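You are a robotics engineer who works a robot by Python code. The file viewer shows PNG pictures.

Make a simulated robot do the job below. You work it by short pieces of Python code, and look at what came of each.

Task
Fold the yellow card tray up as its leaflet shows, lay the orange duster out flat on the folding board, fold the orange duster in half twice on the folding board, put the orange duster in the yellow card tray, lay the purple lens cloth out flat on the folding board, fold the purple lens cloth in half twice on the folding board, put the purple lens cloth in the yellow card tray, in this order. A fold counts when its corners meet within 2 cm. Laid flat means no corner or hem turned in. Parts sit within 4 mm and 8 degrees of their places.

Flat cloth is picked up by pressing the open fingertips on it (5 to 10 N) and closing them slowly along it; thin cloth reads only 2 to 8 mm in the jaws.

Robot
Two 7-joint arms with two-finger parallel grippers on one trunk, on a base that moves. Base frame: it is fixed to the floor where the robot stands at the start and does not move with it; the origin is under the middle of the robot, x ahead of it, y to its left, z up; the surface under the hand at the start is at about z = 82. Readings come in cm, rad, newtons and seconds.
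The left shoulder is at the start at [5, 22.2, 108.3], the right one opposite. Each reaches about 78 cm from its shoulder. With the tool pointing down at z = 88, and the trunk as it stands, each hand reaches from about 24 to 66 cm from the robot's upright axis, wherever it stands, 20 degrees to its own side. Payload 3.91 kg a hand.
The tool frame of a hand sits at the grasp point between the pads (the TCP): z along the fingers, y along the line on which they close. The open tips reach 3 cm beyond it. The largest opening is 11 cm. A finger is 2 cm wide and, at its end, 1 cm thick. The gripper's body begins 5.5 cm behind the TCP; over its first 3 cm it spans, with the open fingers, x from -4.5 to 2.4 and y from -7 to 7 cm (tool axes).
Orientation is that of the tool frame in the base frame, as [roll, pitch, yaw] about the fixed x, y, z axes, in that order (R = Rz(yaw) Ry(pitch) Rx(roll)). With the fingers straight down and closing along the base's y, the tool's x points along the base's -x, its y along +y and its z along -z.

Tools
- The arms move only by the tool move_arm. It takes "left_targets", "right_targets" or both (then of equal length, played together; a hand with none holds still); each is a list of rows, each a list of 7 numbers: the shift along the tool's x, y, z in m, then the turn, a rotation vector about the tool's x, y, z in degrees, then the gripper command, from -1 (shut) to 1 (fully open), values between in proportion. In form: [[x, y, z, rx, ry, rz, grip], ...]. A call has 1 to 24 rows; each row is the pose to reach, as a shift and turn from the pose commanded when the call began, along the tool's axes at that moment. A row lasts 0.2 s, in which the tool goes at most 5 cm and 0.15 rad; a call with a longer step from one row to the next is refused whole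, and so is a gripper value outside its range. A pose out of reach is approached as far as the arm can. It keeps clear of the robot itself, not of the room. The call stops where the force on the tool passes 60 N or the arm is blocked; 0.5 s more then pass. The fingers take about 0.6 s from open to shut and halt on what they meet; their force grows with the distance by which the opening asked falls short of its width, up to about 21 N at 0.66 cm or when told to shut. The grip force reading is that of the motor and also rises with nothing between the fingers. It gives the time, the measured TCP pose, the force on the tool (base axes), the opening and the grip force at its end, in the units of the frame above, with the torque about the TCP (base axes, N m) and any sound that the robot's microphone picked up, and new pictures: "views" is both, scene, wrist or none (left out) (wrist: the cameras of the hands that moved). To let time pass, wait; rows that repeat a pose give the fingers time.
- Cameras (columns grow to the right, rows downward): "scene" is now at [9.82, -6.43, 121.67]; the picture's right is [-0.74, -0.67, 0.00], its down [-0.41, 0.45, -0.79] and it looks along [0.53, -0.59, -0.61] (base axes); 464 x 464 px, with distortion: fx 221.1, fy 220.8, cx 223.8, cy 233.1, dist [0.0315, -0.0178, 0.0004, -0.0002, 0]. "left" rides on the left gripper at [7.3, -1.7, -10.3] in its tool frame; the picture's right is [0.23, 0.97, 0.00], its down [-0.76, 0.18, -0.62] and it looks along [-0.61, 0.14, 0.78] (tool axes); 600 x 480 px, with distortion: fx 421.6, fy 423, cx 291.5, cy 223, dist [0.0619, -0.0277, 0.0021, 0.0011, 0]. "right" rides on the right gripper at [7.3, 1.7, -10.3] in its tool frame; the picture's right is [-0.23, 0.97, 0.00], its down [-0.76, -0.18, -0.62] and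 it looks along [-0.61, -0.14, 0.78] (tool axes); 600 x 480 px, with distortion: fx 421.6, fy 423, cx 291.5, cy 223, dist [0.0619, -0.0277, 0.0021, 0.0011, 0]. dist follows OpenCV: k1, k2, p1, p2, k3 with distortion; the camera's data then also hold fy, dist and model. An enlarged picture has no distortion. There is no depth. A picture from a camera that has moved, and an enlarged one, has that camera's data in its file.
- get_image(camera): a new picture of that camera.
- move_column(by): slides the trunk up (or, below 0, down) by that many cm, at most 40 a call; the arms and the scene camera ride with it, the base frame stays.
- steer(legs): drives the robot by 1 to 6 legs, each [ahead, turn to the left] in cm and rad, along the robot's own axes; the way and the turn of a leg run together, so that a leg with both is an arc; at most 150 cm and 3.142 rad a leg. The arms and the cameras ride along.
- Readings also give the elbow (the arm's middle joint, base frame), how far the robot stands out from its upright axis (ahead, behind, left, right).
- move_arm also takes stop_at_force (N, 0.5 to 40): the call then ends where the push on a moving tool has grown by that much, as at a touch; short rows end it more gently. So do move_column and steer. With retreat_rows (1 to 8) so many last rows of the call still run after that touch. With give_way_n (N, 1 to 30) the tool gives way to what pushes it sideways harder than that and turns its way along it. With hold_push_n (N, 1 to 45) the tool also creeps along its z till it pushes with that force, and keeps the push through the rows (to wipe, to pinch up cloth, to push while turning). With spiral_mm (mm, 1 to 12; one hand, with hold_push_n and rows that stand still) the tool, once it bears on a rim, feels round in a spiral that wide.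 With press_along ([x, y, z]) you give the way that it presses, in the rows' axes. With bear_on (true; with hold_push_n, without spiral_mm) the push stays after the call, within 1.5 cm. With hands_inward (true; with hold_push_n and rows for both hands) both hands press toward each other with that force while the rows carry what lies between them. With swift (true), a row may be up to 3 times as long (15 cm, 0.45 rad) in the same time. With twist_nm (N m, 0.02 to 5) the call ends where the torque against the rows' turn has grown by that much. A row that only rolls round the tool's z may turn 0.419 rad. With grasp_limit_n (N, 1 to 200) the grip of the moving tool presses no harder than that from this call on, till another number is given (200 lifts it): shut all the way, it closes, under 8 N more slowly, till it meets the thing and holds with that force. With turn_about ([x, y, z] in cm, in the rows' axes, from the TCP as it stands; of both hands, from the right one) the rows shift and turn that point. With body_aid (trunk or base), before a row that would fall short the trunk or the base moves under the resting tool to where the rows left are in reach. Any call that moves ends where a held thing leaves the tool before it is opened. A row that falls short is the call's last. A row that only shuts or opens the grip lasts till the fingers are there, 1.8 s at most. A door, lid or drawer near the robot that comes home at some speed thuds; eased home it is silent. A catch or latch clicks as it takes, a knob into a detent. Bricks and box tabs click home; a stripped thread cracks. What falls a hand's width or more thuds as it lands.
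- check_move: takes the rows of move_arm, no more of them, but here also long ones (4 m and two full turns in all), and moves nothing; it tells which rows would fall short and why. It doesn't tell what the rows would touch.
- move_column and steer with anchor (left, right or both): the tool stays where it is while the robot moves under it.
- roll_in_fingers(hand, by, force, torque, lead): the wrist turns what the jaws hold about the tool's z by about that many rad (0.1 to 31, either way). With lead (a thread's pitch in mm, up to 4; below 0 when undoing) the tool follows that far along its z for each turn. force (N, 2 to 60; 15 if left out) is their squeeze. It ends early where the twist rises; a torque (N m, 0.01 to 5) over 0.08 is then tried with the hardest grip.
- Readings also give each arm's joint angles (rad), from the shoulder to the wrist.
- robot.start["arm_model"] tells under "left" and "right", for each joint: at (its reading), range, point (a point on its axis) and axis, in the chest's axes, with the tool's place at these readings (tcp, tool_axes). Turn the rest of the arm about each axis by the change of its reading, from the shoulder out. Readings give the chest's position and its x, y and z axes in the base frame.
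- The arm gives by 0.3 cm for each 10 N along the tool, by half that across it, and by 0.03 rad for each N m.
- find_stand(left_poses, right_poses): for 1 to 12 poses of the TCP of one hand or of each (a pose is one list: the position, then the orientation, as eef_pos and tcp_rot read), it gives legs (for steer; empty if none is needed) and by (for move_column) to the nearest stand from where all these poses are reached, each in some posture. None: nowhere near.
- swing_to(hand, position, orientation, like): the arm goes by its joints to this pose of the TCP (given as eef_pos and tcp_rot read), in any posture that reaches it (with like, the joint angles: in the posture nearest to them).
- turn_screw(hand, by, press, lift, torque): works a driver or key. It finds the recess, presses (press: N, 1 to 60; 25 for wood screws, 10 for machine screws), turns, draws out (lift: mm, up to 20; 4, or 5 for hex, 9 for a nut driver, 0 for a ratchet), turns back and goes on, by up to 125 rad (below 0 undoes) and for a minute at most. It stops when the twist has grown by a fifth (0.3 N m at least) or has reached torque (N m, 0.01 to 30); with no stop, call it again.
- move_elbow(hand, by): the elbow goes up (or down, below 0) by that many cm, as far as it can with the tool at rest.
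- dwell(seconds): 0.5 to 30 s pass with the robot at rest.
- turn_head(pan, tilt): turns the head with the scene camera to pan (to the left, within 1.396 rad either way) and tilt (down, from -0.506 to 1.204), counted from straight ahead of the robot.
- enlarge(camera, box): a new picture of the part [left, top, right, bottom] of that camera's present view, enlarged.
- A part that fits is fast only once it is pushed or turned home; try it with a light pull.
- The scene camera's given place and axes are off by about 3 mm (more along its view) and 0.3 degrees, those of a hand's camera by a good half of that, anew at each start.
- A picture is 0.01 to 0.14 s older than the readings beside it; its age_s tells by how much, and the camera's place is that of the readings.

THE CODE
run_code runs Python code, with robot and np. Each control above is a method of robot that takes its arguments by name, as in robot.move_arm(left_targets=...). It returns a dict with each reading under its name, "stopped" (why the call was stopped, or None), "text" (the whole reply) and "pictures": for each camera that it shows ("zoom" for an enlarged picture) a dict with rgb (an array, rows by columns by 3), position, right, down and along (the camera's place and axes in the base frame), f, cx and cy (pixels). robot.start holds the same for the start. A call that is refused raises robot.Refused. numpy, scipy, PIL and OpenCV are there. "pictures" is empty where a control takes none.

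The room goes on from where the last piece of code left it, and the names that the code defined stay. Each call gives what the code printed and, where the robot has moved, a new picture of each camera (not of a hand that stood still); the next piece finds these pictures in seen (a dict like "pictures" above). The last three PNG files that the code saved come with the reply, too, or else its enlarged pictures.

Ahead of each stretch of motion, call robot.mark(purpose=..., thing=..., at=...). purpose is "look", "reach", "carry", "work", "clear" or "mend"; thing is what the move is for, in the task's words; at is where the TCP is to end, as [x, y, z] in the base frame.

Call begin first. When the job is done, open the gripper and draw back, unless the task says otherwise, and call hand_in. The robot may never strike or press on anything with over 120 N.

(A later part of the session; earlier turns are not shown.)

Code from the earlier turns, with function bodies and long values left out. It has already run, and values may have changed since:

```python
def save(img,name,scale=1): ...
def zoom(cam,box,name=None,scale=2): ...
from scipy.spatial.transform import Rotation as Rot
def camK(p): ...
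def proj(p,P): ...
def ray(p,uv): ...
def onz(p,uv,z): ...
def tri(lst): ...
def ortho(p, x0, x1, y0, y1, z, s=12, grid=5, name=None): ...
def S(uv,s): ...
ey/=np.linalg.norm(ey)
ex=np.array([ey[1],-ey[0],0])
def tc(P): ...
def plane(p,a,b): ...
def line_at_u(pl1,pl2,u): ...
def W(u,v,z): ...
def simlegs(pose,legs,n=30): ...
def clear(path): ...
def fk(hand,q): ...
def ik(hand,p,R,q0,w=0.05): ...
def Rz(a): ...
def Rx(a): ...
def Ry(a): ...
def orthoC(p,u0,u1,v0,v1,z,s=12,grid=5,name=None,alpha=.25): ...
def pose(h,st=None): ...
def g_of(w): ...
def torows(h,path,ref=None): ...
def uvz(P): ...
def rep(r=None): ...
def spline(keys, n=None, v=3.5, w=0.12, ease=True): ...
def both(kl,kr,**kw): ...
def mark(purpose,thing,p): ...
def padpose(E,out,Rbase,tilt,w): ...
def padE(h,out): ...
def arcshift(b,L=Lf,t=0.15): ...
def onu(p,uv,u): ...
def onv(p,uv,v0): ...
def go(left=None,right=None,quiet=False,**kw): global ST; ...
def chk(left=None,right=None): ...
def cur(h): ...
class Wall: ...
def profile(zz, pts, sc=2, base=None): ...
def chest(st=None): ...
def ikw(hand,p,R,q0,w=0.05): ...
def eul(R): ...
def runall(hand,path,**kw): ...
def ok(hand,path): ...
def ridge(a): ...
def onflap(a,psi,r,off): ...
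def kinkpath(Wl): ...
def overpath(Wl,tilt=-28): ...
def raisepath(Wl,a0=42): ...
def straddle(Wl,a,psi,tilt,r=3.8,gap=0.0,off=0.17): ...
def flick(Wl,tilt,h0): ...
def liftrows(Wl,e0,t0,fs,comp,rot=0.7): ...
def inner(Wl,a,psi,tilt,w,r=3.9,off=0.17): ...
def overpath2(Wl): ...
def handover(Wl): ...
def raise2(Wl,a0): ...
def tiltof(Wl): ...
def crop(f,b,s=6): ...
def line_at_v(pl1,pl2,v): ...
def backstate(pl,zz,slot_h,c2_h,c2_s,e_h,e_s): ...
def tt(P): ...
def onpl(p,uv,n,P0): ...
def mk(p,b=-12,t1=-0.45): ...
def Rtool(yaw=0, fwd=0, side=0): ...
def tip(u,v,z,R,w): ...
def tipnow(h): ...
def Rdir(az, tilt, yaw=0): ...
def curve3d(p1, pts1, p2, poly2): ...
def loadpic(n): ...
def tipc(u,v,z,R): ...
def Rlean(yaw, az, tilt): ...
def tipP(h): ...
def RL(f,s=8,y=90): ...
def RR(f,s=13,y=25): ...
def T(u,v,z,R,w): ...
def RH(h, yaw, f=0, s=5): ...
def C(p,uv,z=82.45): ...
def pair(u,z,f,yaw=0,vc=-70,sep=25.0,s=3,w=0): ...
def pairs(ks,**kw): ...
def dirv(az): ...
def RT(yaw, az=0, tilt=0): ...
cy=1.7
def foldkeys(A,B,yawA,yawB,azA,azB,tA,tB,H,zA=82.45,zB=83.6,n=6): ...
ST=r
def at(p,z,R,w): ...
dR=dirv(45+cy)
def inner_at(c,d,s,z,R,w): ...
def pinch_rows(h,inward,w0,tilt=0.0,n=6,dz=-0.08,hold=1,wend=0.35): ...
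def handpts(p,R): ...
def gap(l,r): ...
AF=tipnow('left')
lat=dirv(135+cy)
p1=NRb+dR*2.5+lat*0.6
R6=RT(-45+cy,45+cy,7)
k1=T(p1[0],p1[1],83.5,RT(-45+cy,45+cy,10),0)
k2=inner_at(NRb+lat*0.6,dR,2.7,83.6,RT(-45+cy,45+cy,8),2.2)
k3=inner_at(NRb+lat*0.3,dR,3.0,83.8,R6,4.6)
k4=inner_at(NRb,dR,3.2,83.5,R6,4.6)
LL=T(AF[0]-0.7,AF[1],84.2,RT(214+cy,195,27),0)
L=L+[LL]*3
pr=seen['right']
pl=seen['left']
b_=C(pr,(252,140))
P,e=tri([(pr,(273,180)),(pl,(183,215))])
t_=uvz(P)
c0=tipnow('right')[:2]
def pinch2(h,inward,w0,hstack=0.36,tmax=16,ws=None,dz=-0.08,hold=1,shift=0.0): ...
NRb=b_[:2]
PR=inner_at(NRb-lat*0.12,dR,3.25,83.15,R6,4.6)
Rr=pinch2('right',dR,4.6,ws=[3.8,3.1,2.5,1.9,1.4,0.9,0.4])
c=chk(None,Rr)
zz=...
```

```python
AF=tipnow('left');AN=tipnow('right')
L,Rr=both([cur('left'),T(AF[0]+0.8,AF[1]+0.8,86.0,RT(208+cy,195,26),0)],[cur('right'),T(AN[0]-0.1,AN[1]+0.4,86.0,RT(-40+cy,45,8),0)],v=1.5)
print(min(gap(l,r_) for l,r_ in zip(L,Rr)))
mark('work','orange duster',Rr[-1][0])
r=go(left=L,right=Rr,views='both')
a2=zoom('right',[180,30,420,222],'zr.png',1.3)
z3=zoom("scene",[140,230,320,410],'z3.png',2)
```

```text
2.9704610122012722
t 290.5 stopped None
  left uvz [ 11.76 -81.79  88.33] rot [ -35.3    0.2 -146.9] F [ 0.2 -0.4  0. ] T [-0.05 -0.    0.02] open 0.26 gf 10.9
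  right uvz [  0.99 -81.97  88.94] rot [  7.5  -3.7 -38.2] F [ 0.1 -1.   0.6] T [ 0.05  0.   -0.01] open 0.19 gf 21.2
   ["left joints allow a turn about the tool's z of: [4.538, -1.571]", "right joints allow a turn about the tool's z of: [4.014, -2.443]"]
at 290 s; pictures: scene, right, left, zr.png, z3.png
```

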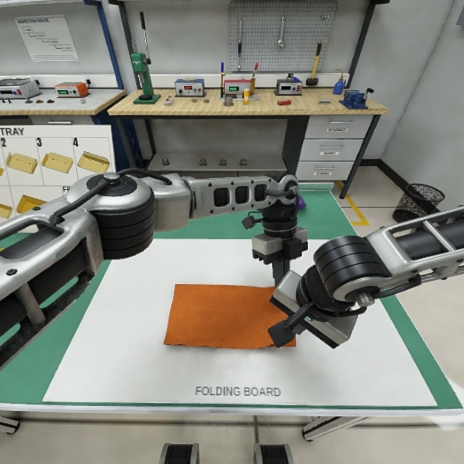

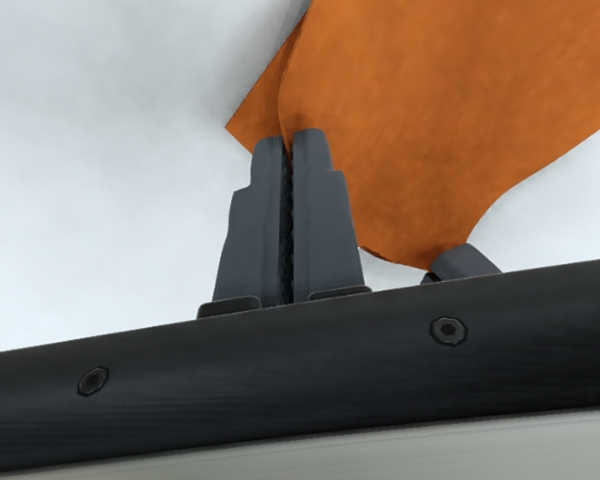

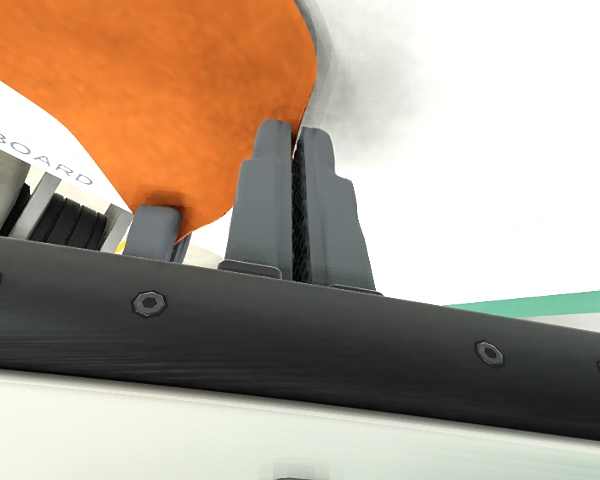

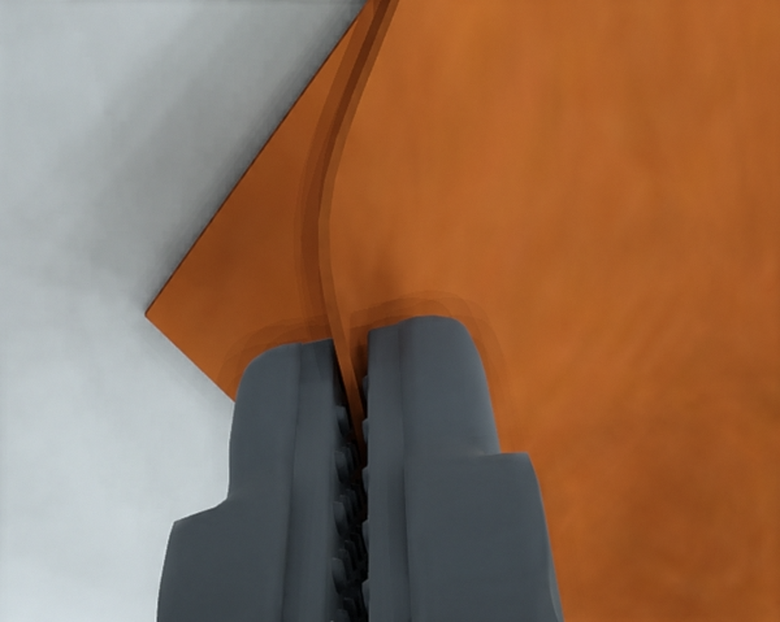

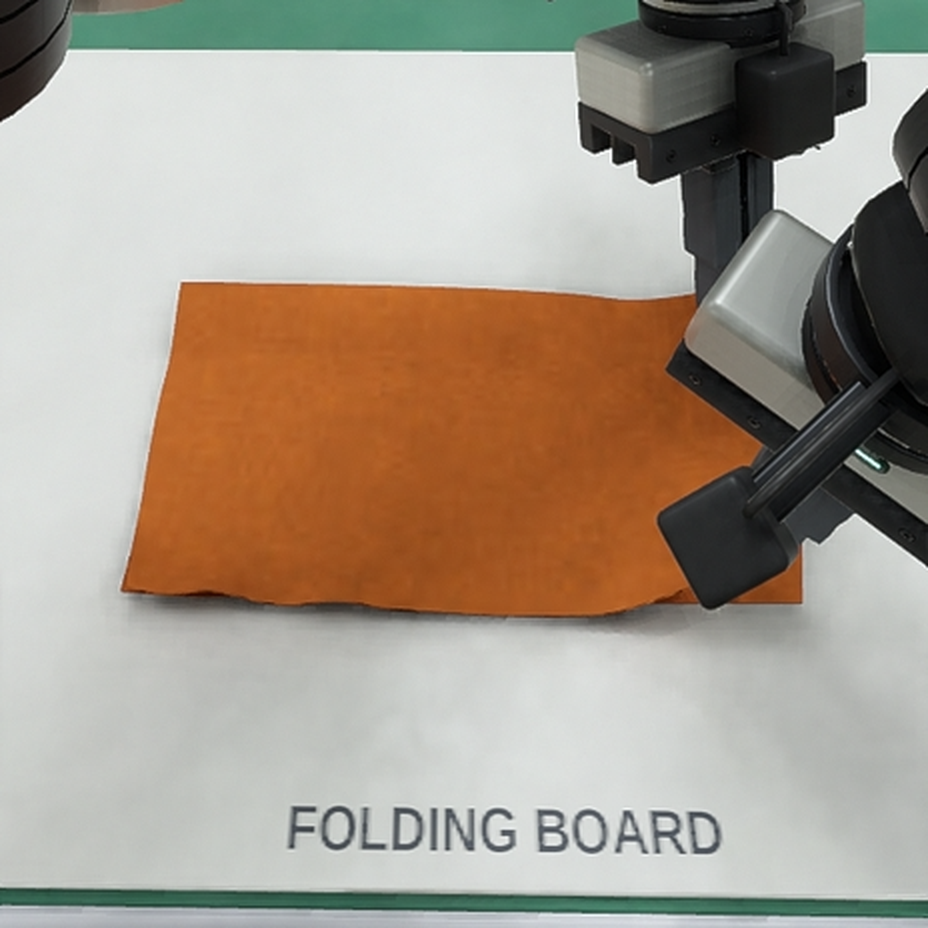

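```python
AN=tipnow('right');AF=tipnow('left');print(AN,AF)
kr=[cur('right'),T(AN[0]-0.6,AN[1]-0.6,85.6,RT(-38,45,6),3.0),T(AN[0]-1.5,AN[1]-1.5,88,RT(-25,45,4),5),T(-2.2,-84.3,90.5,RT(38,0,0),6)]
kl=[cur('left'),T(AF[0],AF[1],86.2,RT(210,195,26),0),T(9.2,-80.6,88,RT(213,203,26),0),T(6.3,-77.2,90.8,RT(218,215,26),0)]
Ra=[(kr[0][0],kr[0][1],g_of(1.5)),kr[1]];La=[kl[0],kl[1]]
L,Rr=both(kl[1:],kr[1:],w=0.13)
L=La+L;Rr=Ra+Rr
print(len(L),[round(gap(l,r_),1) for l,r_ in zip(L,Rr)]); c=chk(L,Rr)
```

```text
[  1.29 -81.67  85.97] [ 10.48 -82.12  85.64]
16 [np.float64(3.1), np.float64(3.7), np.float64(3.9), np.float64(4.2), np.float64(4.6), np.float64(4.9), np.float64(5.2), np.float64(5.2), np.float64(5.4), np.float64(5.5), np.float64(5.7), np.float64(5.9), np.float64(6.0), np.float64(6.2), np.float64(6.4), np.float64(6.5)]
every row is in reach
at 290 s; pictures: scene
```

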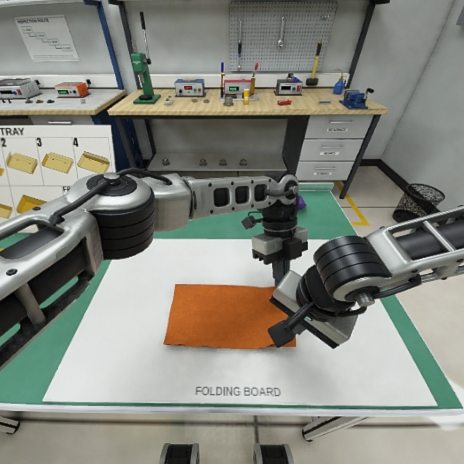

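```python
mark('mend','orange duster',Rr[-1][0])
r=go(left=L,right=Rr,views='both')
z3=zoom("scene",[140,230,320,410],'z3.png',2)
```

```text
t 294.7 stopped None
  left uvz [  7.37 -76.39  93.21] rot [ -33.3   -8.9 -138.7] F [ 0.7 -0.8 -0.2] T [ 0.01  0.   -0.04] open 0.26 gf 11.2
  right uvz [ -2.27 -84.35  93.44] rot [-0.1 -0.5 37.8] F [-0.1  0.4 -0.3] T [-0.02 -0.04 -0.05] open 6.0 gf 0.1
   ["left joints allow a turn about the tool's z of: [4.887, -1.745]", "right joints allow a turn about the tool's z of: [5.061, -0.698]"]
at 295 s; pictures: scene, right, left, z3.png
```

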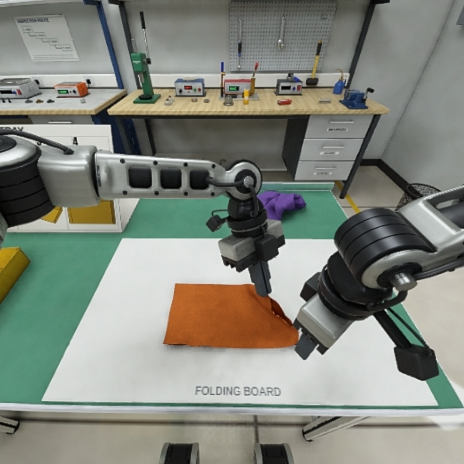

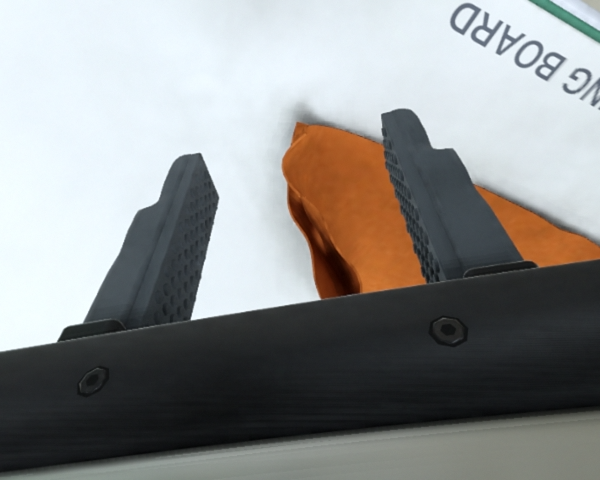

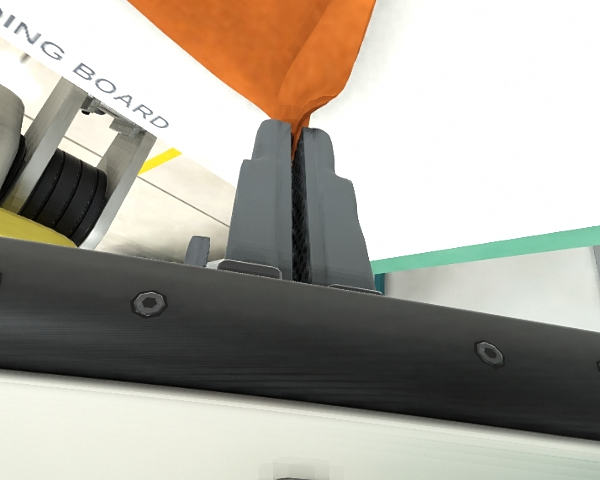

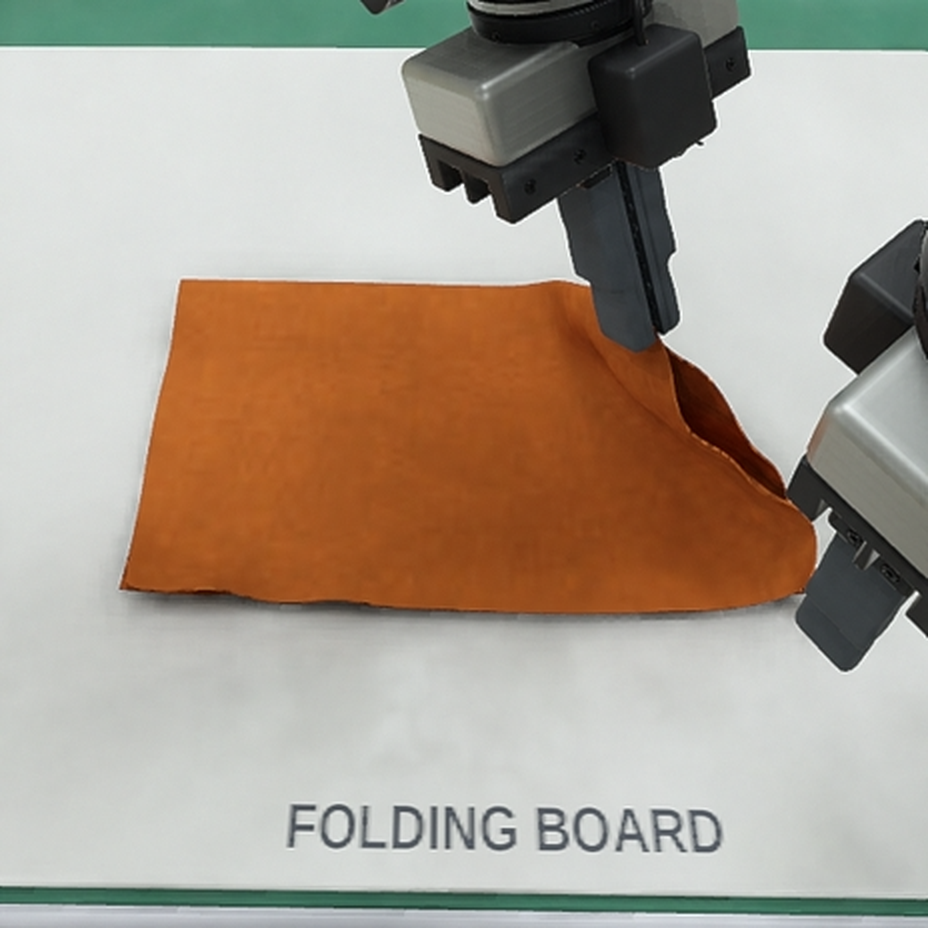

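```python
a2=zoom('right',[200,100,450,300],'zr.png',1.5)
zz=zoom("scene",[250,285,315,350],'z30.png',2)
```

```text
(p1, pts1, p2, poly2)
at 295 s; pictures: zr.png, z30.png
```

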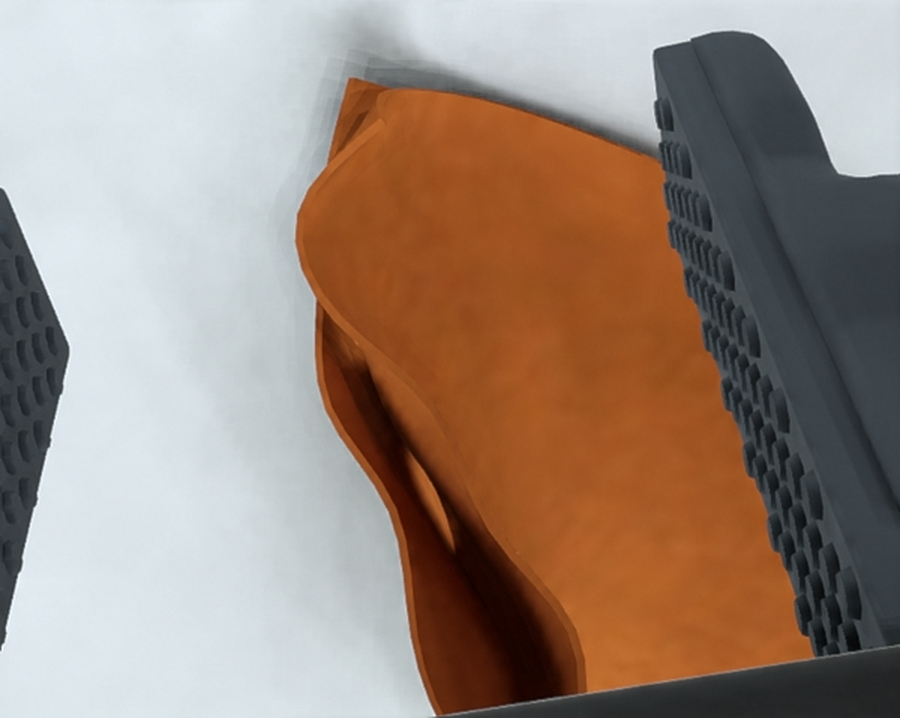

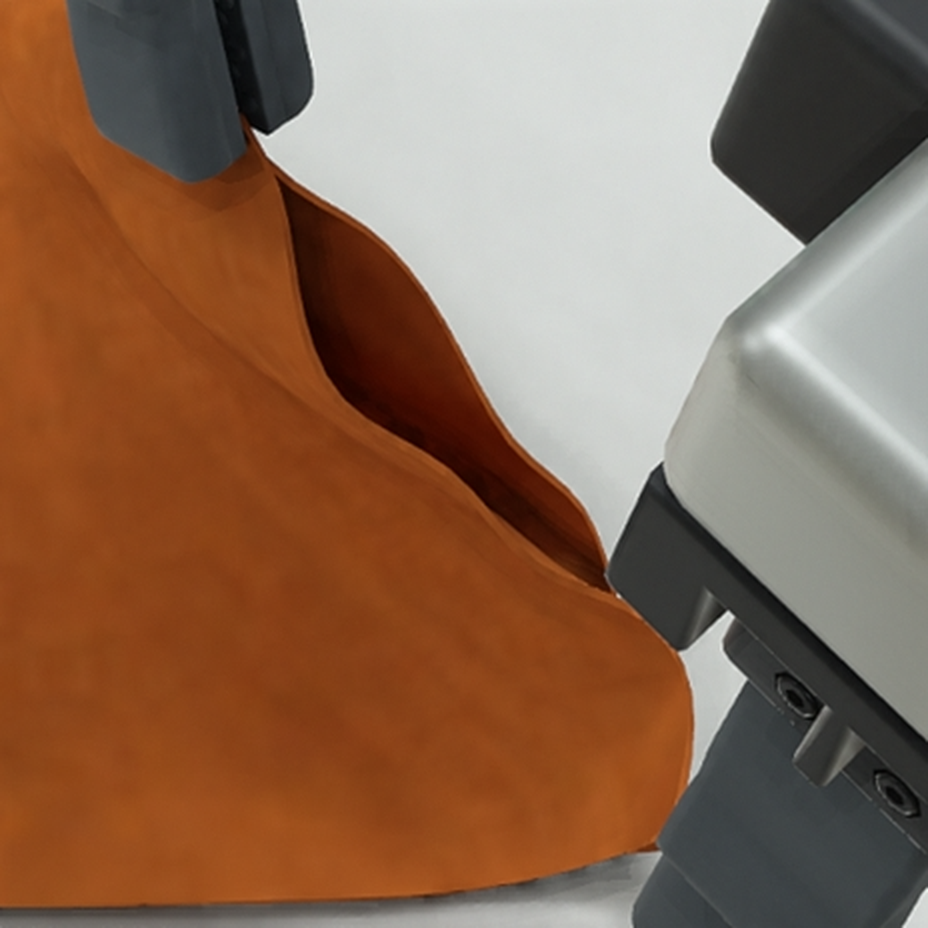

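```python
bot=[(350,78),(330,160),(318,305),(318,370),(330,420),(385,495),(400,560),(412,640),(437,714)]
botS=[(275,168),(340,208),(390,245),(440,315),(480,390),(520,445),(570,487),(610,565),(660,700),(690,850)]
print(curve3d(a2,[(x/1.5,y/1.5) for x,y in bot],zz,[(x/2,y/2) for x,y in botS]))
top=[(383,120),(330,160),(298,225),(316,295),(375,345),(430,410),(490,510),(560,605),(584,680)]
topS=[(275,175),(292,230),(310,330),(345,400),(440,460),(500,520),(570,575),(630,608),(680,655),(692,720),(685,790)]
print(curve3d(a2,[(x/1.5,y/1.5) for x,y in top],zz,[(x/2,y/2) for x,y in topS]))
print(C(a2,(350/1.5,78/1.5)),uvz(a2['position']))
```

```text
[[ -1.18 -83.63  85.3    0.5 ]
 [ -0.26 -83.49  85.85   0.8 ]
 [  1.21 -82.98  86.95   0.6 ]
 [  1.88 -82.67  87.4    0.6 ]
 [  2.19 -82.35  87.95   0.4 ]
 [  2.13 -81.6   89.15   0.4 ]
 [  2.9  -81.01  89.35   0.4 ]
 [  3.57 -80.53  90.     0.4 ]
 [  4.06 -79.95  90.65   0.3 ]]
[[ -1.29 -83.23  86.35  16.9 ]
 [ -0.45 -83.58  86.25   0.6 ]
 [  0.41 -83.63  86.6    0.6 ]
 [  0.99 -83.11  87.1    0.3 ]
 [  0.47 -82.53  88.55   0.2 ]
 [  0.78 -81.65  89.     0.2 ]
 [  1.35 -80.57  89.75   0.4 ]
 [  1.58 -79.57  90.75   0.2 ]
 [  2.51 -78.7   90.85   0.7 ]]
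[ 4.000e-02 -8.303e+01  8.245e+01] [ -9.11 -87.5  103.76]
at 295 s; pictures: none, as the robot has not moved
```

```python
import cv2
def fingercorners(h):
    p,R=pose(h)[:2]; w=ST[h+'_opening']; out=[]
    for sy in (1,-1):
        for x in (-1,1):
            for t in (0,1): out.append(p+R@np.array([x,sy*(w/2+t),3.0]))
    return np.array(out)
def overlay(pic,Ps,name,scale=2):
    im=cv2.resize(pic['rgb'],None,fx=scale,fy=scale,interpolation=cv2.INTER_CUBIC).copy()
    for q in proj(pic,Ps): cv2.circle(im,(int((q[0]+.5)*scale),int((q[1]+.5)*scale)),3,(0,255,0),-1)
    save(im,name)
z5=zoom("scene",[245,270,335,360])
overlay(z5,np.vstack([fingercorners('left'),fingercorners('right')]),'ov.png')
def shifted(pic,du,dv):
    q=dict(pic); q['position']=np.array(pic['position'])+du*np.r_[ex[:2],0]+dv*np.r_[ey[:2],0]; return q
for dv in (0.3,0.5,0.7):
    print(dv);print(curve3d(a2,[(x/1.5,y/1.5) for x,y in bot[2:]],shifted(zz,0,dv),[(x/2,y/2) for x,y in botS]))
```

```text
0.3
[[  1.52 -82.84  86.45   0.4 ]
 [  2.25 -82.5   86.85   0.5 ]
 [  2.58 -82.17  87.4    0.5 ]
 [  2.67 -81.32  88.45   0.2 ]
 [  3.32 -80.79  88.85   0.7 ]
 [  4.03 -80.28  89.5    0.5 ]
 [  4.51 -79.69  90.2    0.4 ]]
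0.5
[[  1.74 -82.75  86.1    0.7 ]
 [  2.49 -82.4   86.5    0.2 ]
 [  2.87 -82.04  87.     0.3 ]
 [  2.94 -81.17  88.1    0.  ]
 [  3.57 -80.65  88.55   0.3 ]
 [  4.35 -80.1   89.15   0.6 ]
 [  5.01 -79.4   89.7    0.2 ]]
0.7
[[  1.98 -82.64  85.7    0.5 ]
 [  2.72 -82.3   86.15   0.5 ]
 [  3.22 -81.87  86.5    0.2 ]
 [  3.21 -81.03  87.75   0.3 ]
 [  3.82 -80.52  88.25   0.2 ]
 [  4.62 -79.95  88.85   0.3 ]
 [  5.51 -79.11  89.2    0.4 ]]
at 295 s; pictures: ov.png
```

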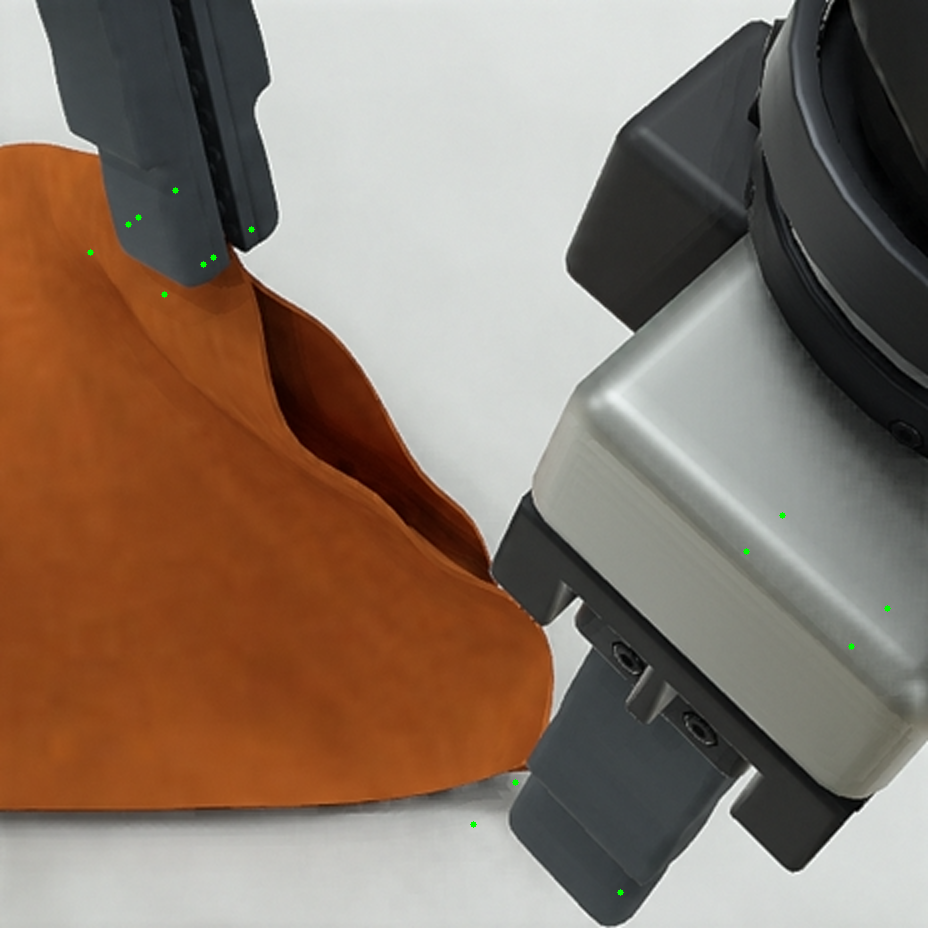

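```python
RW=RT(18,108,20); zt=np.array([-0.106,0.325,-0.94]); E=np.array([0.9,-82.95,85.4])
def Tz(P,R,w): return T(P[0],P[1],P[2],R,w)
k1=Tz(E-1.5*zt,RW,4.6);k2=Tz(E+1.7*zt,RW,4.2)
Rr=spline([cur('right'),k1,k2],v=1.8)
print([round(gap(cur('left'),r_),1) for r_ in Rr]); c=chk(None,Rr)
if 'every row' in c['text']:
    r=go(right=Rr,views='both',stop_at_force=4)
    a2=zoom('right',[170,60,430,268],'zr.png',1.4)
    zz=zoom("scene",[250,290,325,365],'z30.png',1.8)
```

```text
[np.float64(6.0), np.float64(5.3), np.float64(4.7), np.float64(4.3), np.float64(4.2), np.float64(4.7), np.float64(4.1), np.float64(3.8), np.float64(3.5)]
every row is in reach
t 298.9 stopped None
  left uvz [  7.37 -76.39  93.19] rot [ -33.3   -8.9 -138.7] F [0.5 0.7 0.6] T [ 0.   -0.01 -0.03] open 0.26 gf 11.0
  right uvz [  1.12 -83.4   86.6 ] rot [19.9  3.  17.5] F [1.  0.1 0.8] T [ 0.    0.   -0.02] open 4.17 gf 0.1
   ["right joints allow a turn about the tool's z of: [5.236, -0.698]"]
at 299 s; pictures: scene, right, zr.png, z30.png
```

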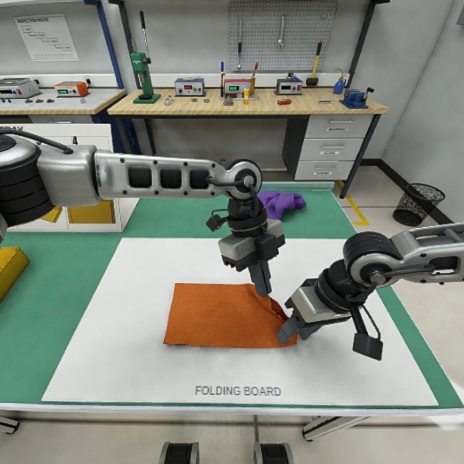

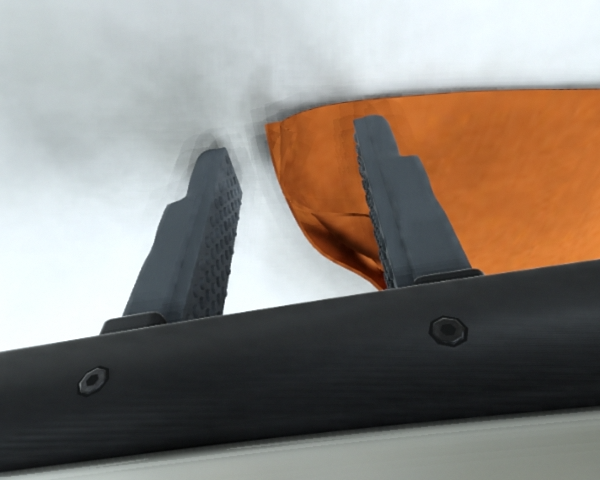

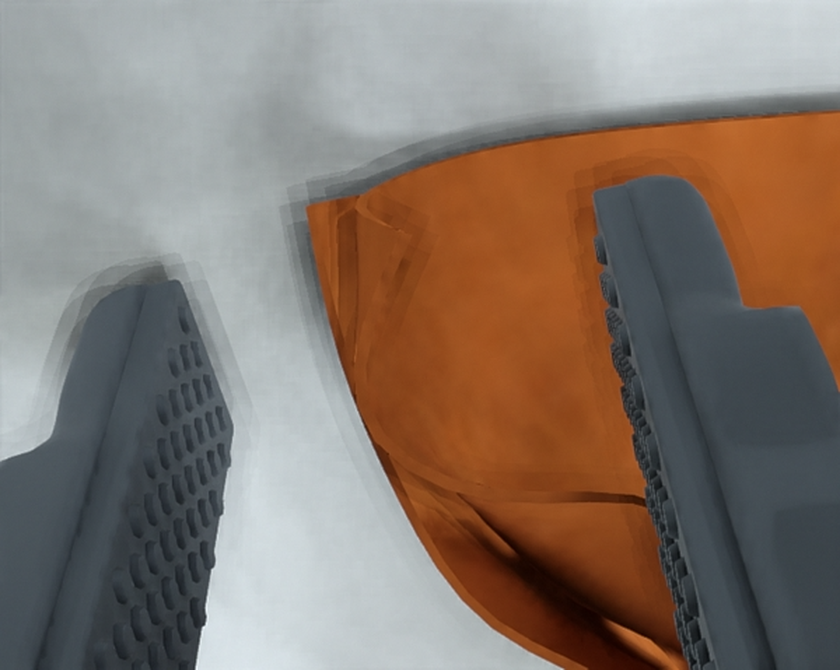

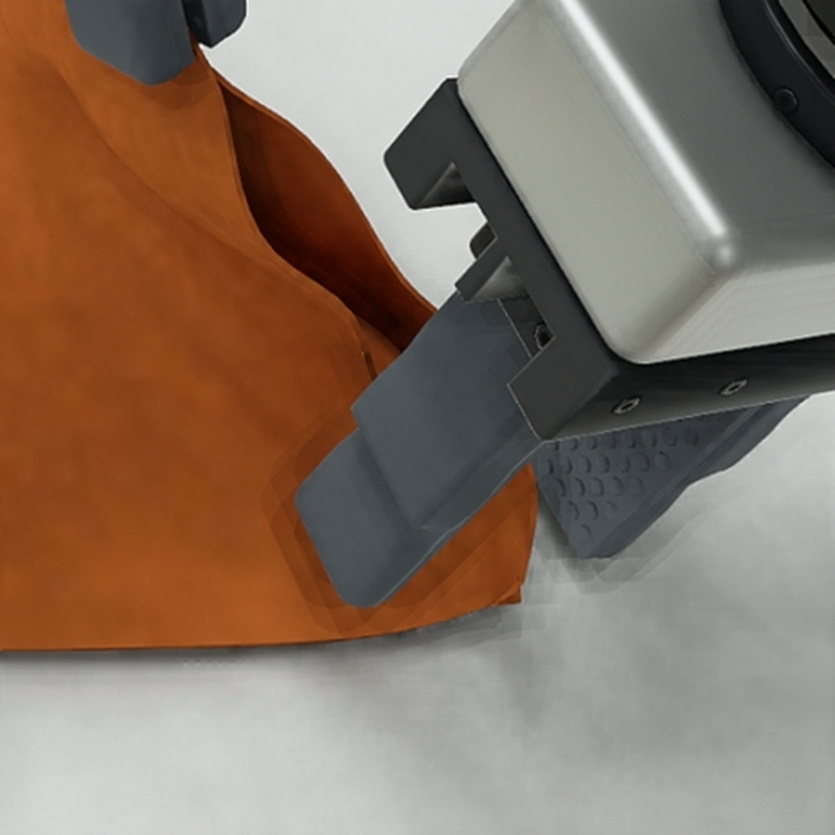

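```python
zs=shifted(zz,0,0.4)
o1=W(-9.11,-87.5,103.76); q1=W(0.04,-83.03,82.45)
for z in (82.45,83,83.5,84,84.5,85):
    Pn=onz(a2,(306/1.4,206/1.4),z)[0]; Po=o1+(q1-o1)*(z-o1[2])/(q1[2]-o1[2]); print(z,uvz(Pn),uvz(Po),C(zs,(521/1.8,602/1.8),z))
p,R=pose('right')[:2]
for uv in [(306,206),(325,300),(345,370),(380,460),(420,545),(470,605)]:
    print(uv,[ (z,np.round(R.T@(onz(a2,(uv[0]/1.4,uv[1]/1.4),z)[0]-p),1).tolist()) for z in (83.5,84.5,85.5,86.5)])
```

```text
82.45 [ 3.000e-02 -8.301e+01  8.245e+01] [ 4.000e-02 -8.303e+01  8.245e+01] [-8.000e-02 -8.378e+01  8.245e+01]
83 [ -0.17 -83.18  83.  ] [ -0.2  -83.15  83.  ] [ -0.29 -83.61  83.  ]
83.5 [ -0.36 -83.34  83.5 ] [ -0.41 -83.25  83.5 ] [ -0.47 -83.45  83.5 ]
84 [ -0.55 -83.49  84.  ] [ -0.63 -83.36  84.  ] [ -0.66 -83.3   84.  ]
84.5 [ -0.74 -83.65  84.5 ] [ -0.84 -83.46  84.5 ] [ -0.85 -83.14  84.5 ]
85 [ -0.93 -83.8   85.  ] [ -1.05 -83.56  85.  ] [ -1.03 -82.99  85.  ]
(306, 206) [(83.5, [1.4, -0.6, 3.1]), (84.5, [1.8, -0.4, 2.1]), (85.5, [2.3, -0.2, 1.1]), (86.5, [2.7, -0.1, 0.1])]
(325, 300) [(83.5, [0.3, -0.7, 3.1]), (84.5, [0.8, -0.5, 2.1]), (85.5, [1.4, -0.3, 1.1]), (86.5, [1.9, -0.1, 0.1])]
(345, 370) [(83.5, [-0.6, -0.7, 3.1]), (84.5, [-0.0, -0.5, 2.1]), (85.5, [0.6, -0.3, 1.1]), (86.5, [1.2, -0.1, 0.1])]
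(380, 460) [(83.5, [-2.0, -0.6, 3.1]), (84.5, [-1.3, -0.4, 2.1]), (85.5, [-0.6, -0.2, 1.1]), (86.5, [0.1, -0.1, 0.1])]
(420, 545) [(83.5, [-3.4, -0.4, 3.2]), (84.5, [-2.6, -0.3, 2.1]), (85.5, [-1.8, -0.1, 1.1]), (86.5, [-1.0, 0.1, 0.1])]
(470, 605) [(83.5, [-4.7, -0.0, 3.3]), (84.5, [-3.8, 0.1, 2.3]), (85.5, [-2.9, 0.3, 1.3]), (86.5, [-2.0, 0.4, 0.3])]
at 299 s; pictures: none, as the robot has not moved
```

```python
t0=tipnow('right'); print(t0)
Ec=E+1.7*zt
rows=[]
for w,z in ((3.3,83.35),(2.4,83.17),(1.5,83.03),(0.8,82.93),(0,82.9),(0,82.9)):
    k=(Ec[2]-z)/0.94
    P=Ec+k*zt-np.array([-0.31,0.95,0])*0.25*(1-w/4.2)
    rows.append(Tz(P,RW,w))
r=go(right=rows,views='wrist'); print(tipnow('right'))
a2=zoom('right',[200,60,380,204],'zr.png',1.4)
zz=zoom("scene",[250,290,325,365],'z30.png',1.8)
```

```text
[  0.81 -82.42  83.78]
t 305.5 stopped None
  left uvz [  7.35 -76.39  93.18] rot [ -33.3   -8.9 -138.7] F [-0.6  0.3 -1.4] T [0.03 0.02 0.  ] open 0.26 gf 11.2
  right uvz [  1.18 -83.24  85.7 ] rot [20.   2.9 17.5] F [-0.2  0.7  3.1] T [ 0.06 -0.03 -0.02] open 0.74 gf 2.8
   ["right joints allow a turn about the tool's z of: [5.236, -0.698]"]
[  0.88 -82.25  82.88]
at 306 s; pictures: scene, right, zr.png, z30.png
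```

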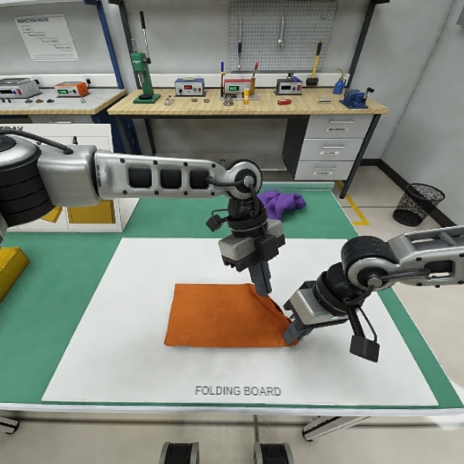

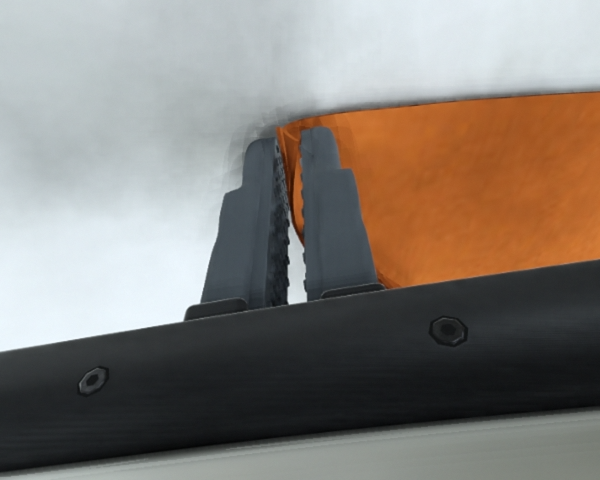

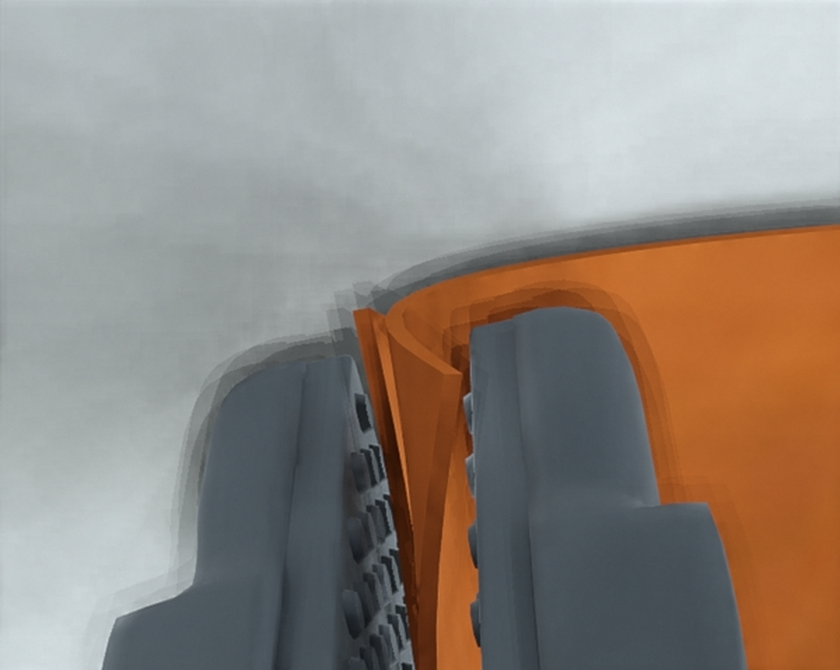

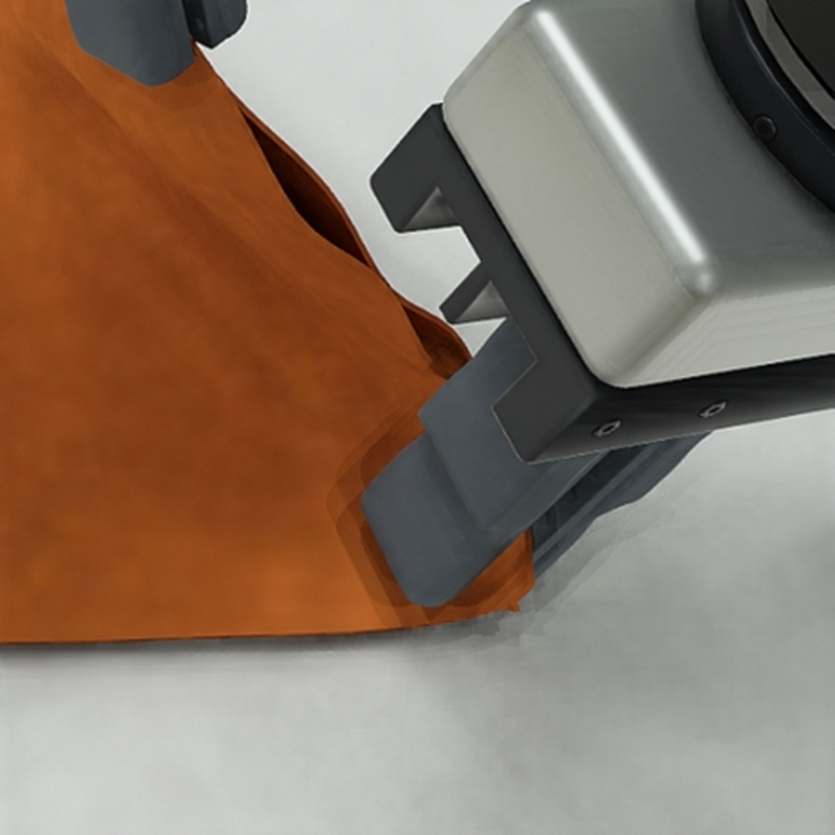

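```python
r=robot.dwell(seconds=0.5); print(r['text'])
```

```text
time: 306.0
left_eef_pos: [32.82, -102.99, 93.18]
left_tcp_rot: [-3.107, 0.46, 0.446]
left_wrist_force: [-0.4, -0.6, 0.3]
left_mean force: [-0.03, 0.08, -0.51]
left_torque: [0.01, 0.04, 0.0]
left_opening: 0.26
left_finger_force: 11.1
left_joint angles: [1.573, 0.164, -1.749, 1.487, -1.1, 1.258, 1.871]
left_elbow: [37.83, -71.63, 115.35]
right_eef_pos: [25.27, -108.27, 85.7]
right_tcp_rot: [2.79, 0.003, -3.06]
right_wrist_force: [-0.5, 0.9, 3.3]
right_mean force: [-0.25, 0.81, 2.47]
right_torque: [0.07, -0.01, 0.01]
right_opening: 0.74
right_finger_force: 2.9
right_joint angles: [1.648, 0.906, -2.135, 2.204, -1.613, 0.845, -2.232]
right_elbow: [12.61, -137.45, 116.05]
trunk travel left (down, up): [-39.9, 8.3]
robot x, y, heading: [-1.31, -88.44, -0.224]
stands out: [49.1, 29.3, 31.2, 51.4]
chest position: [-1.56, -88.38, 115.5]
chest axes: [[0.9747, -0.2237, 0.0001], [0.2237, 0.9747, -0.0001], [-0.0001, 0.0001, 1.0]]
head pan, tilt: [0.0, 0.752]
at 306 s; pictures: scene
```

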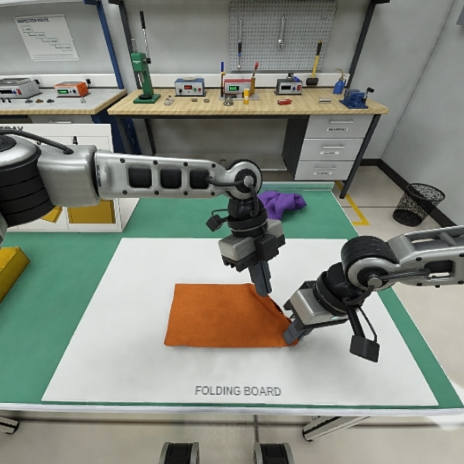

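```python
p,R,g=cur('right')
r=go(right=[(p+np.array([0,0,0.22]),R,-1.0)],grasp_limit_n=200,views='wrist')
a2=zoom('right',[200,60,380,204],'zr.png',1.4)
```

```text
t 306.8 stopped None
  left uvz [  7.36 -76.39  93.18] rot [ -33.3   -8.9 -138.7] F [0.1 0.  1.3] T [0.01 0.   0.  ] open 0.26 gf 10.9
  right uvz [  1.1  -83.23  85.86] rot [20.2  2.9 17.5] F [0.3 0.4 2.1] T [ 0.01 -0.01 -0.02] open 0.29 gf 20.1
   ["right joints allow a turn about the tool's z of: [5.236, -0.698]"]
at 307 s; pictures: scene, right, zr.png
```

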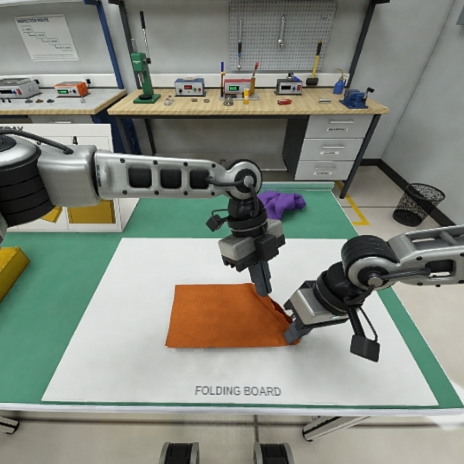

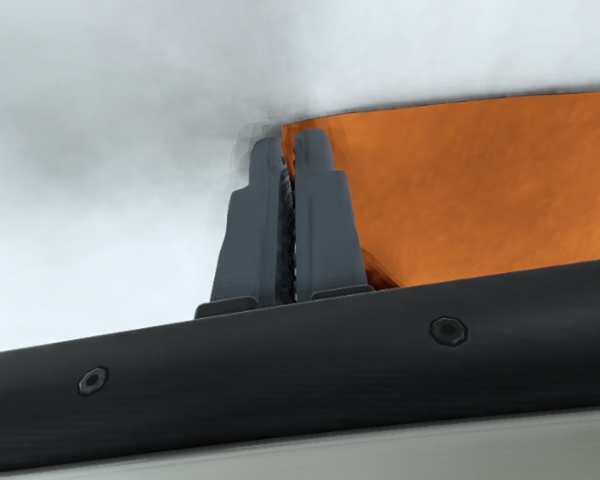

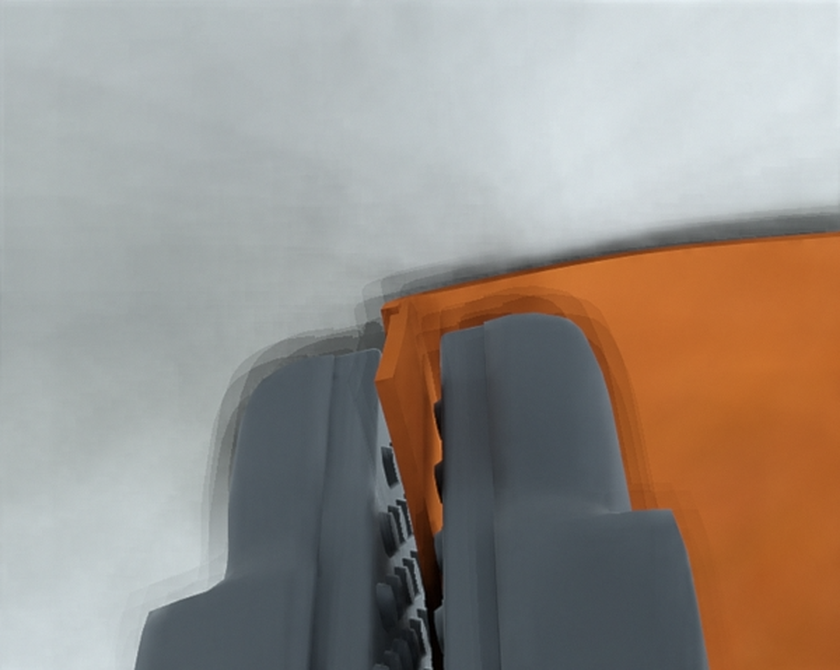

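```python
kl=[cur('left'),T(7.8,-77,90.6,RT(207,205,26),0)]
kr=[cur('right'),T(0.8,-81.2,85.3,RT(16,105,15),0),T(0.7,-79.3,88,RT(12,100,8),0)]
L,Rr=both(kl,kr,v=1.8)
print([round(gap(l,r_),1) for l,r_ in zip(L,Rr)]); c=chk(L,Rr)
if 'every row' in c['text']:
    mark('work','orange duster',Rr[-1][0])
    r=go(left=L,right=Rr,views='both')
    a2=zoom('right',[170,30,430,238],'zr.png',1.4)
    z3=zoom("scene",[140,230,320,410],'z3.png',2)
```

```text
[np.float64(3.2), np.float64(3.1), np.float64(3.0), np.float64(3.0), np.float64(2.8), np.float64(2.7)]
every row is in reach
t 308.5 stopped None
  left uvz [  8.94 -76.43  93.01] rot [ -35.3   -7.  -149.3] F [ 0.  -0.2  0.3] T [0.04 0.01 0.01] open 0.26 gf 11.0
  right uvz [  0.68 -79.74  90.82] rot [ 7.9  0.1 11.9] F [ 0.  -0.2 -0.1] T [ 0.01 -0.01  0.01] open 0.3 gf 19.6
   ["left joints allow a turn about the tool's z of: [4.712, -1.92]", "right joints allow a turn about the tool's z of: [4.712, -1.222]"]
at 308 s; pictures: scene, right, left, zr.png, z3.png
```

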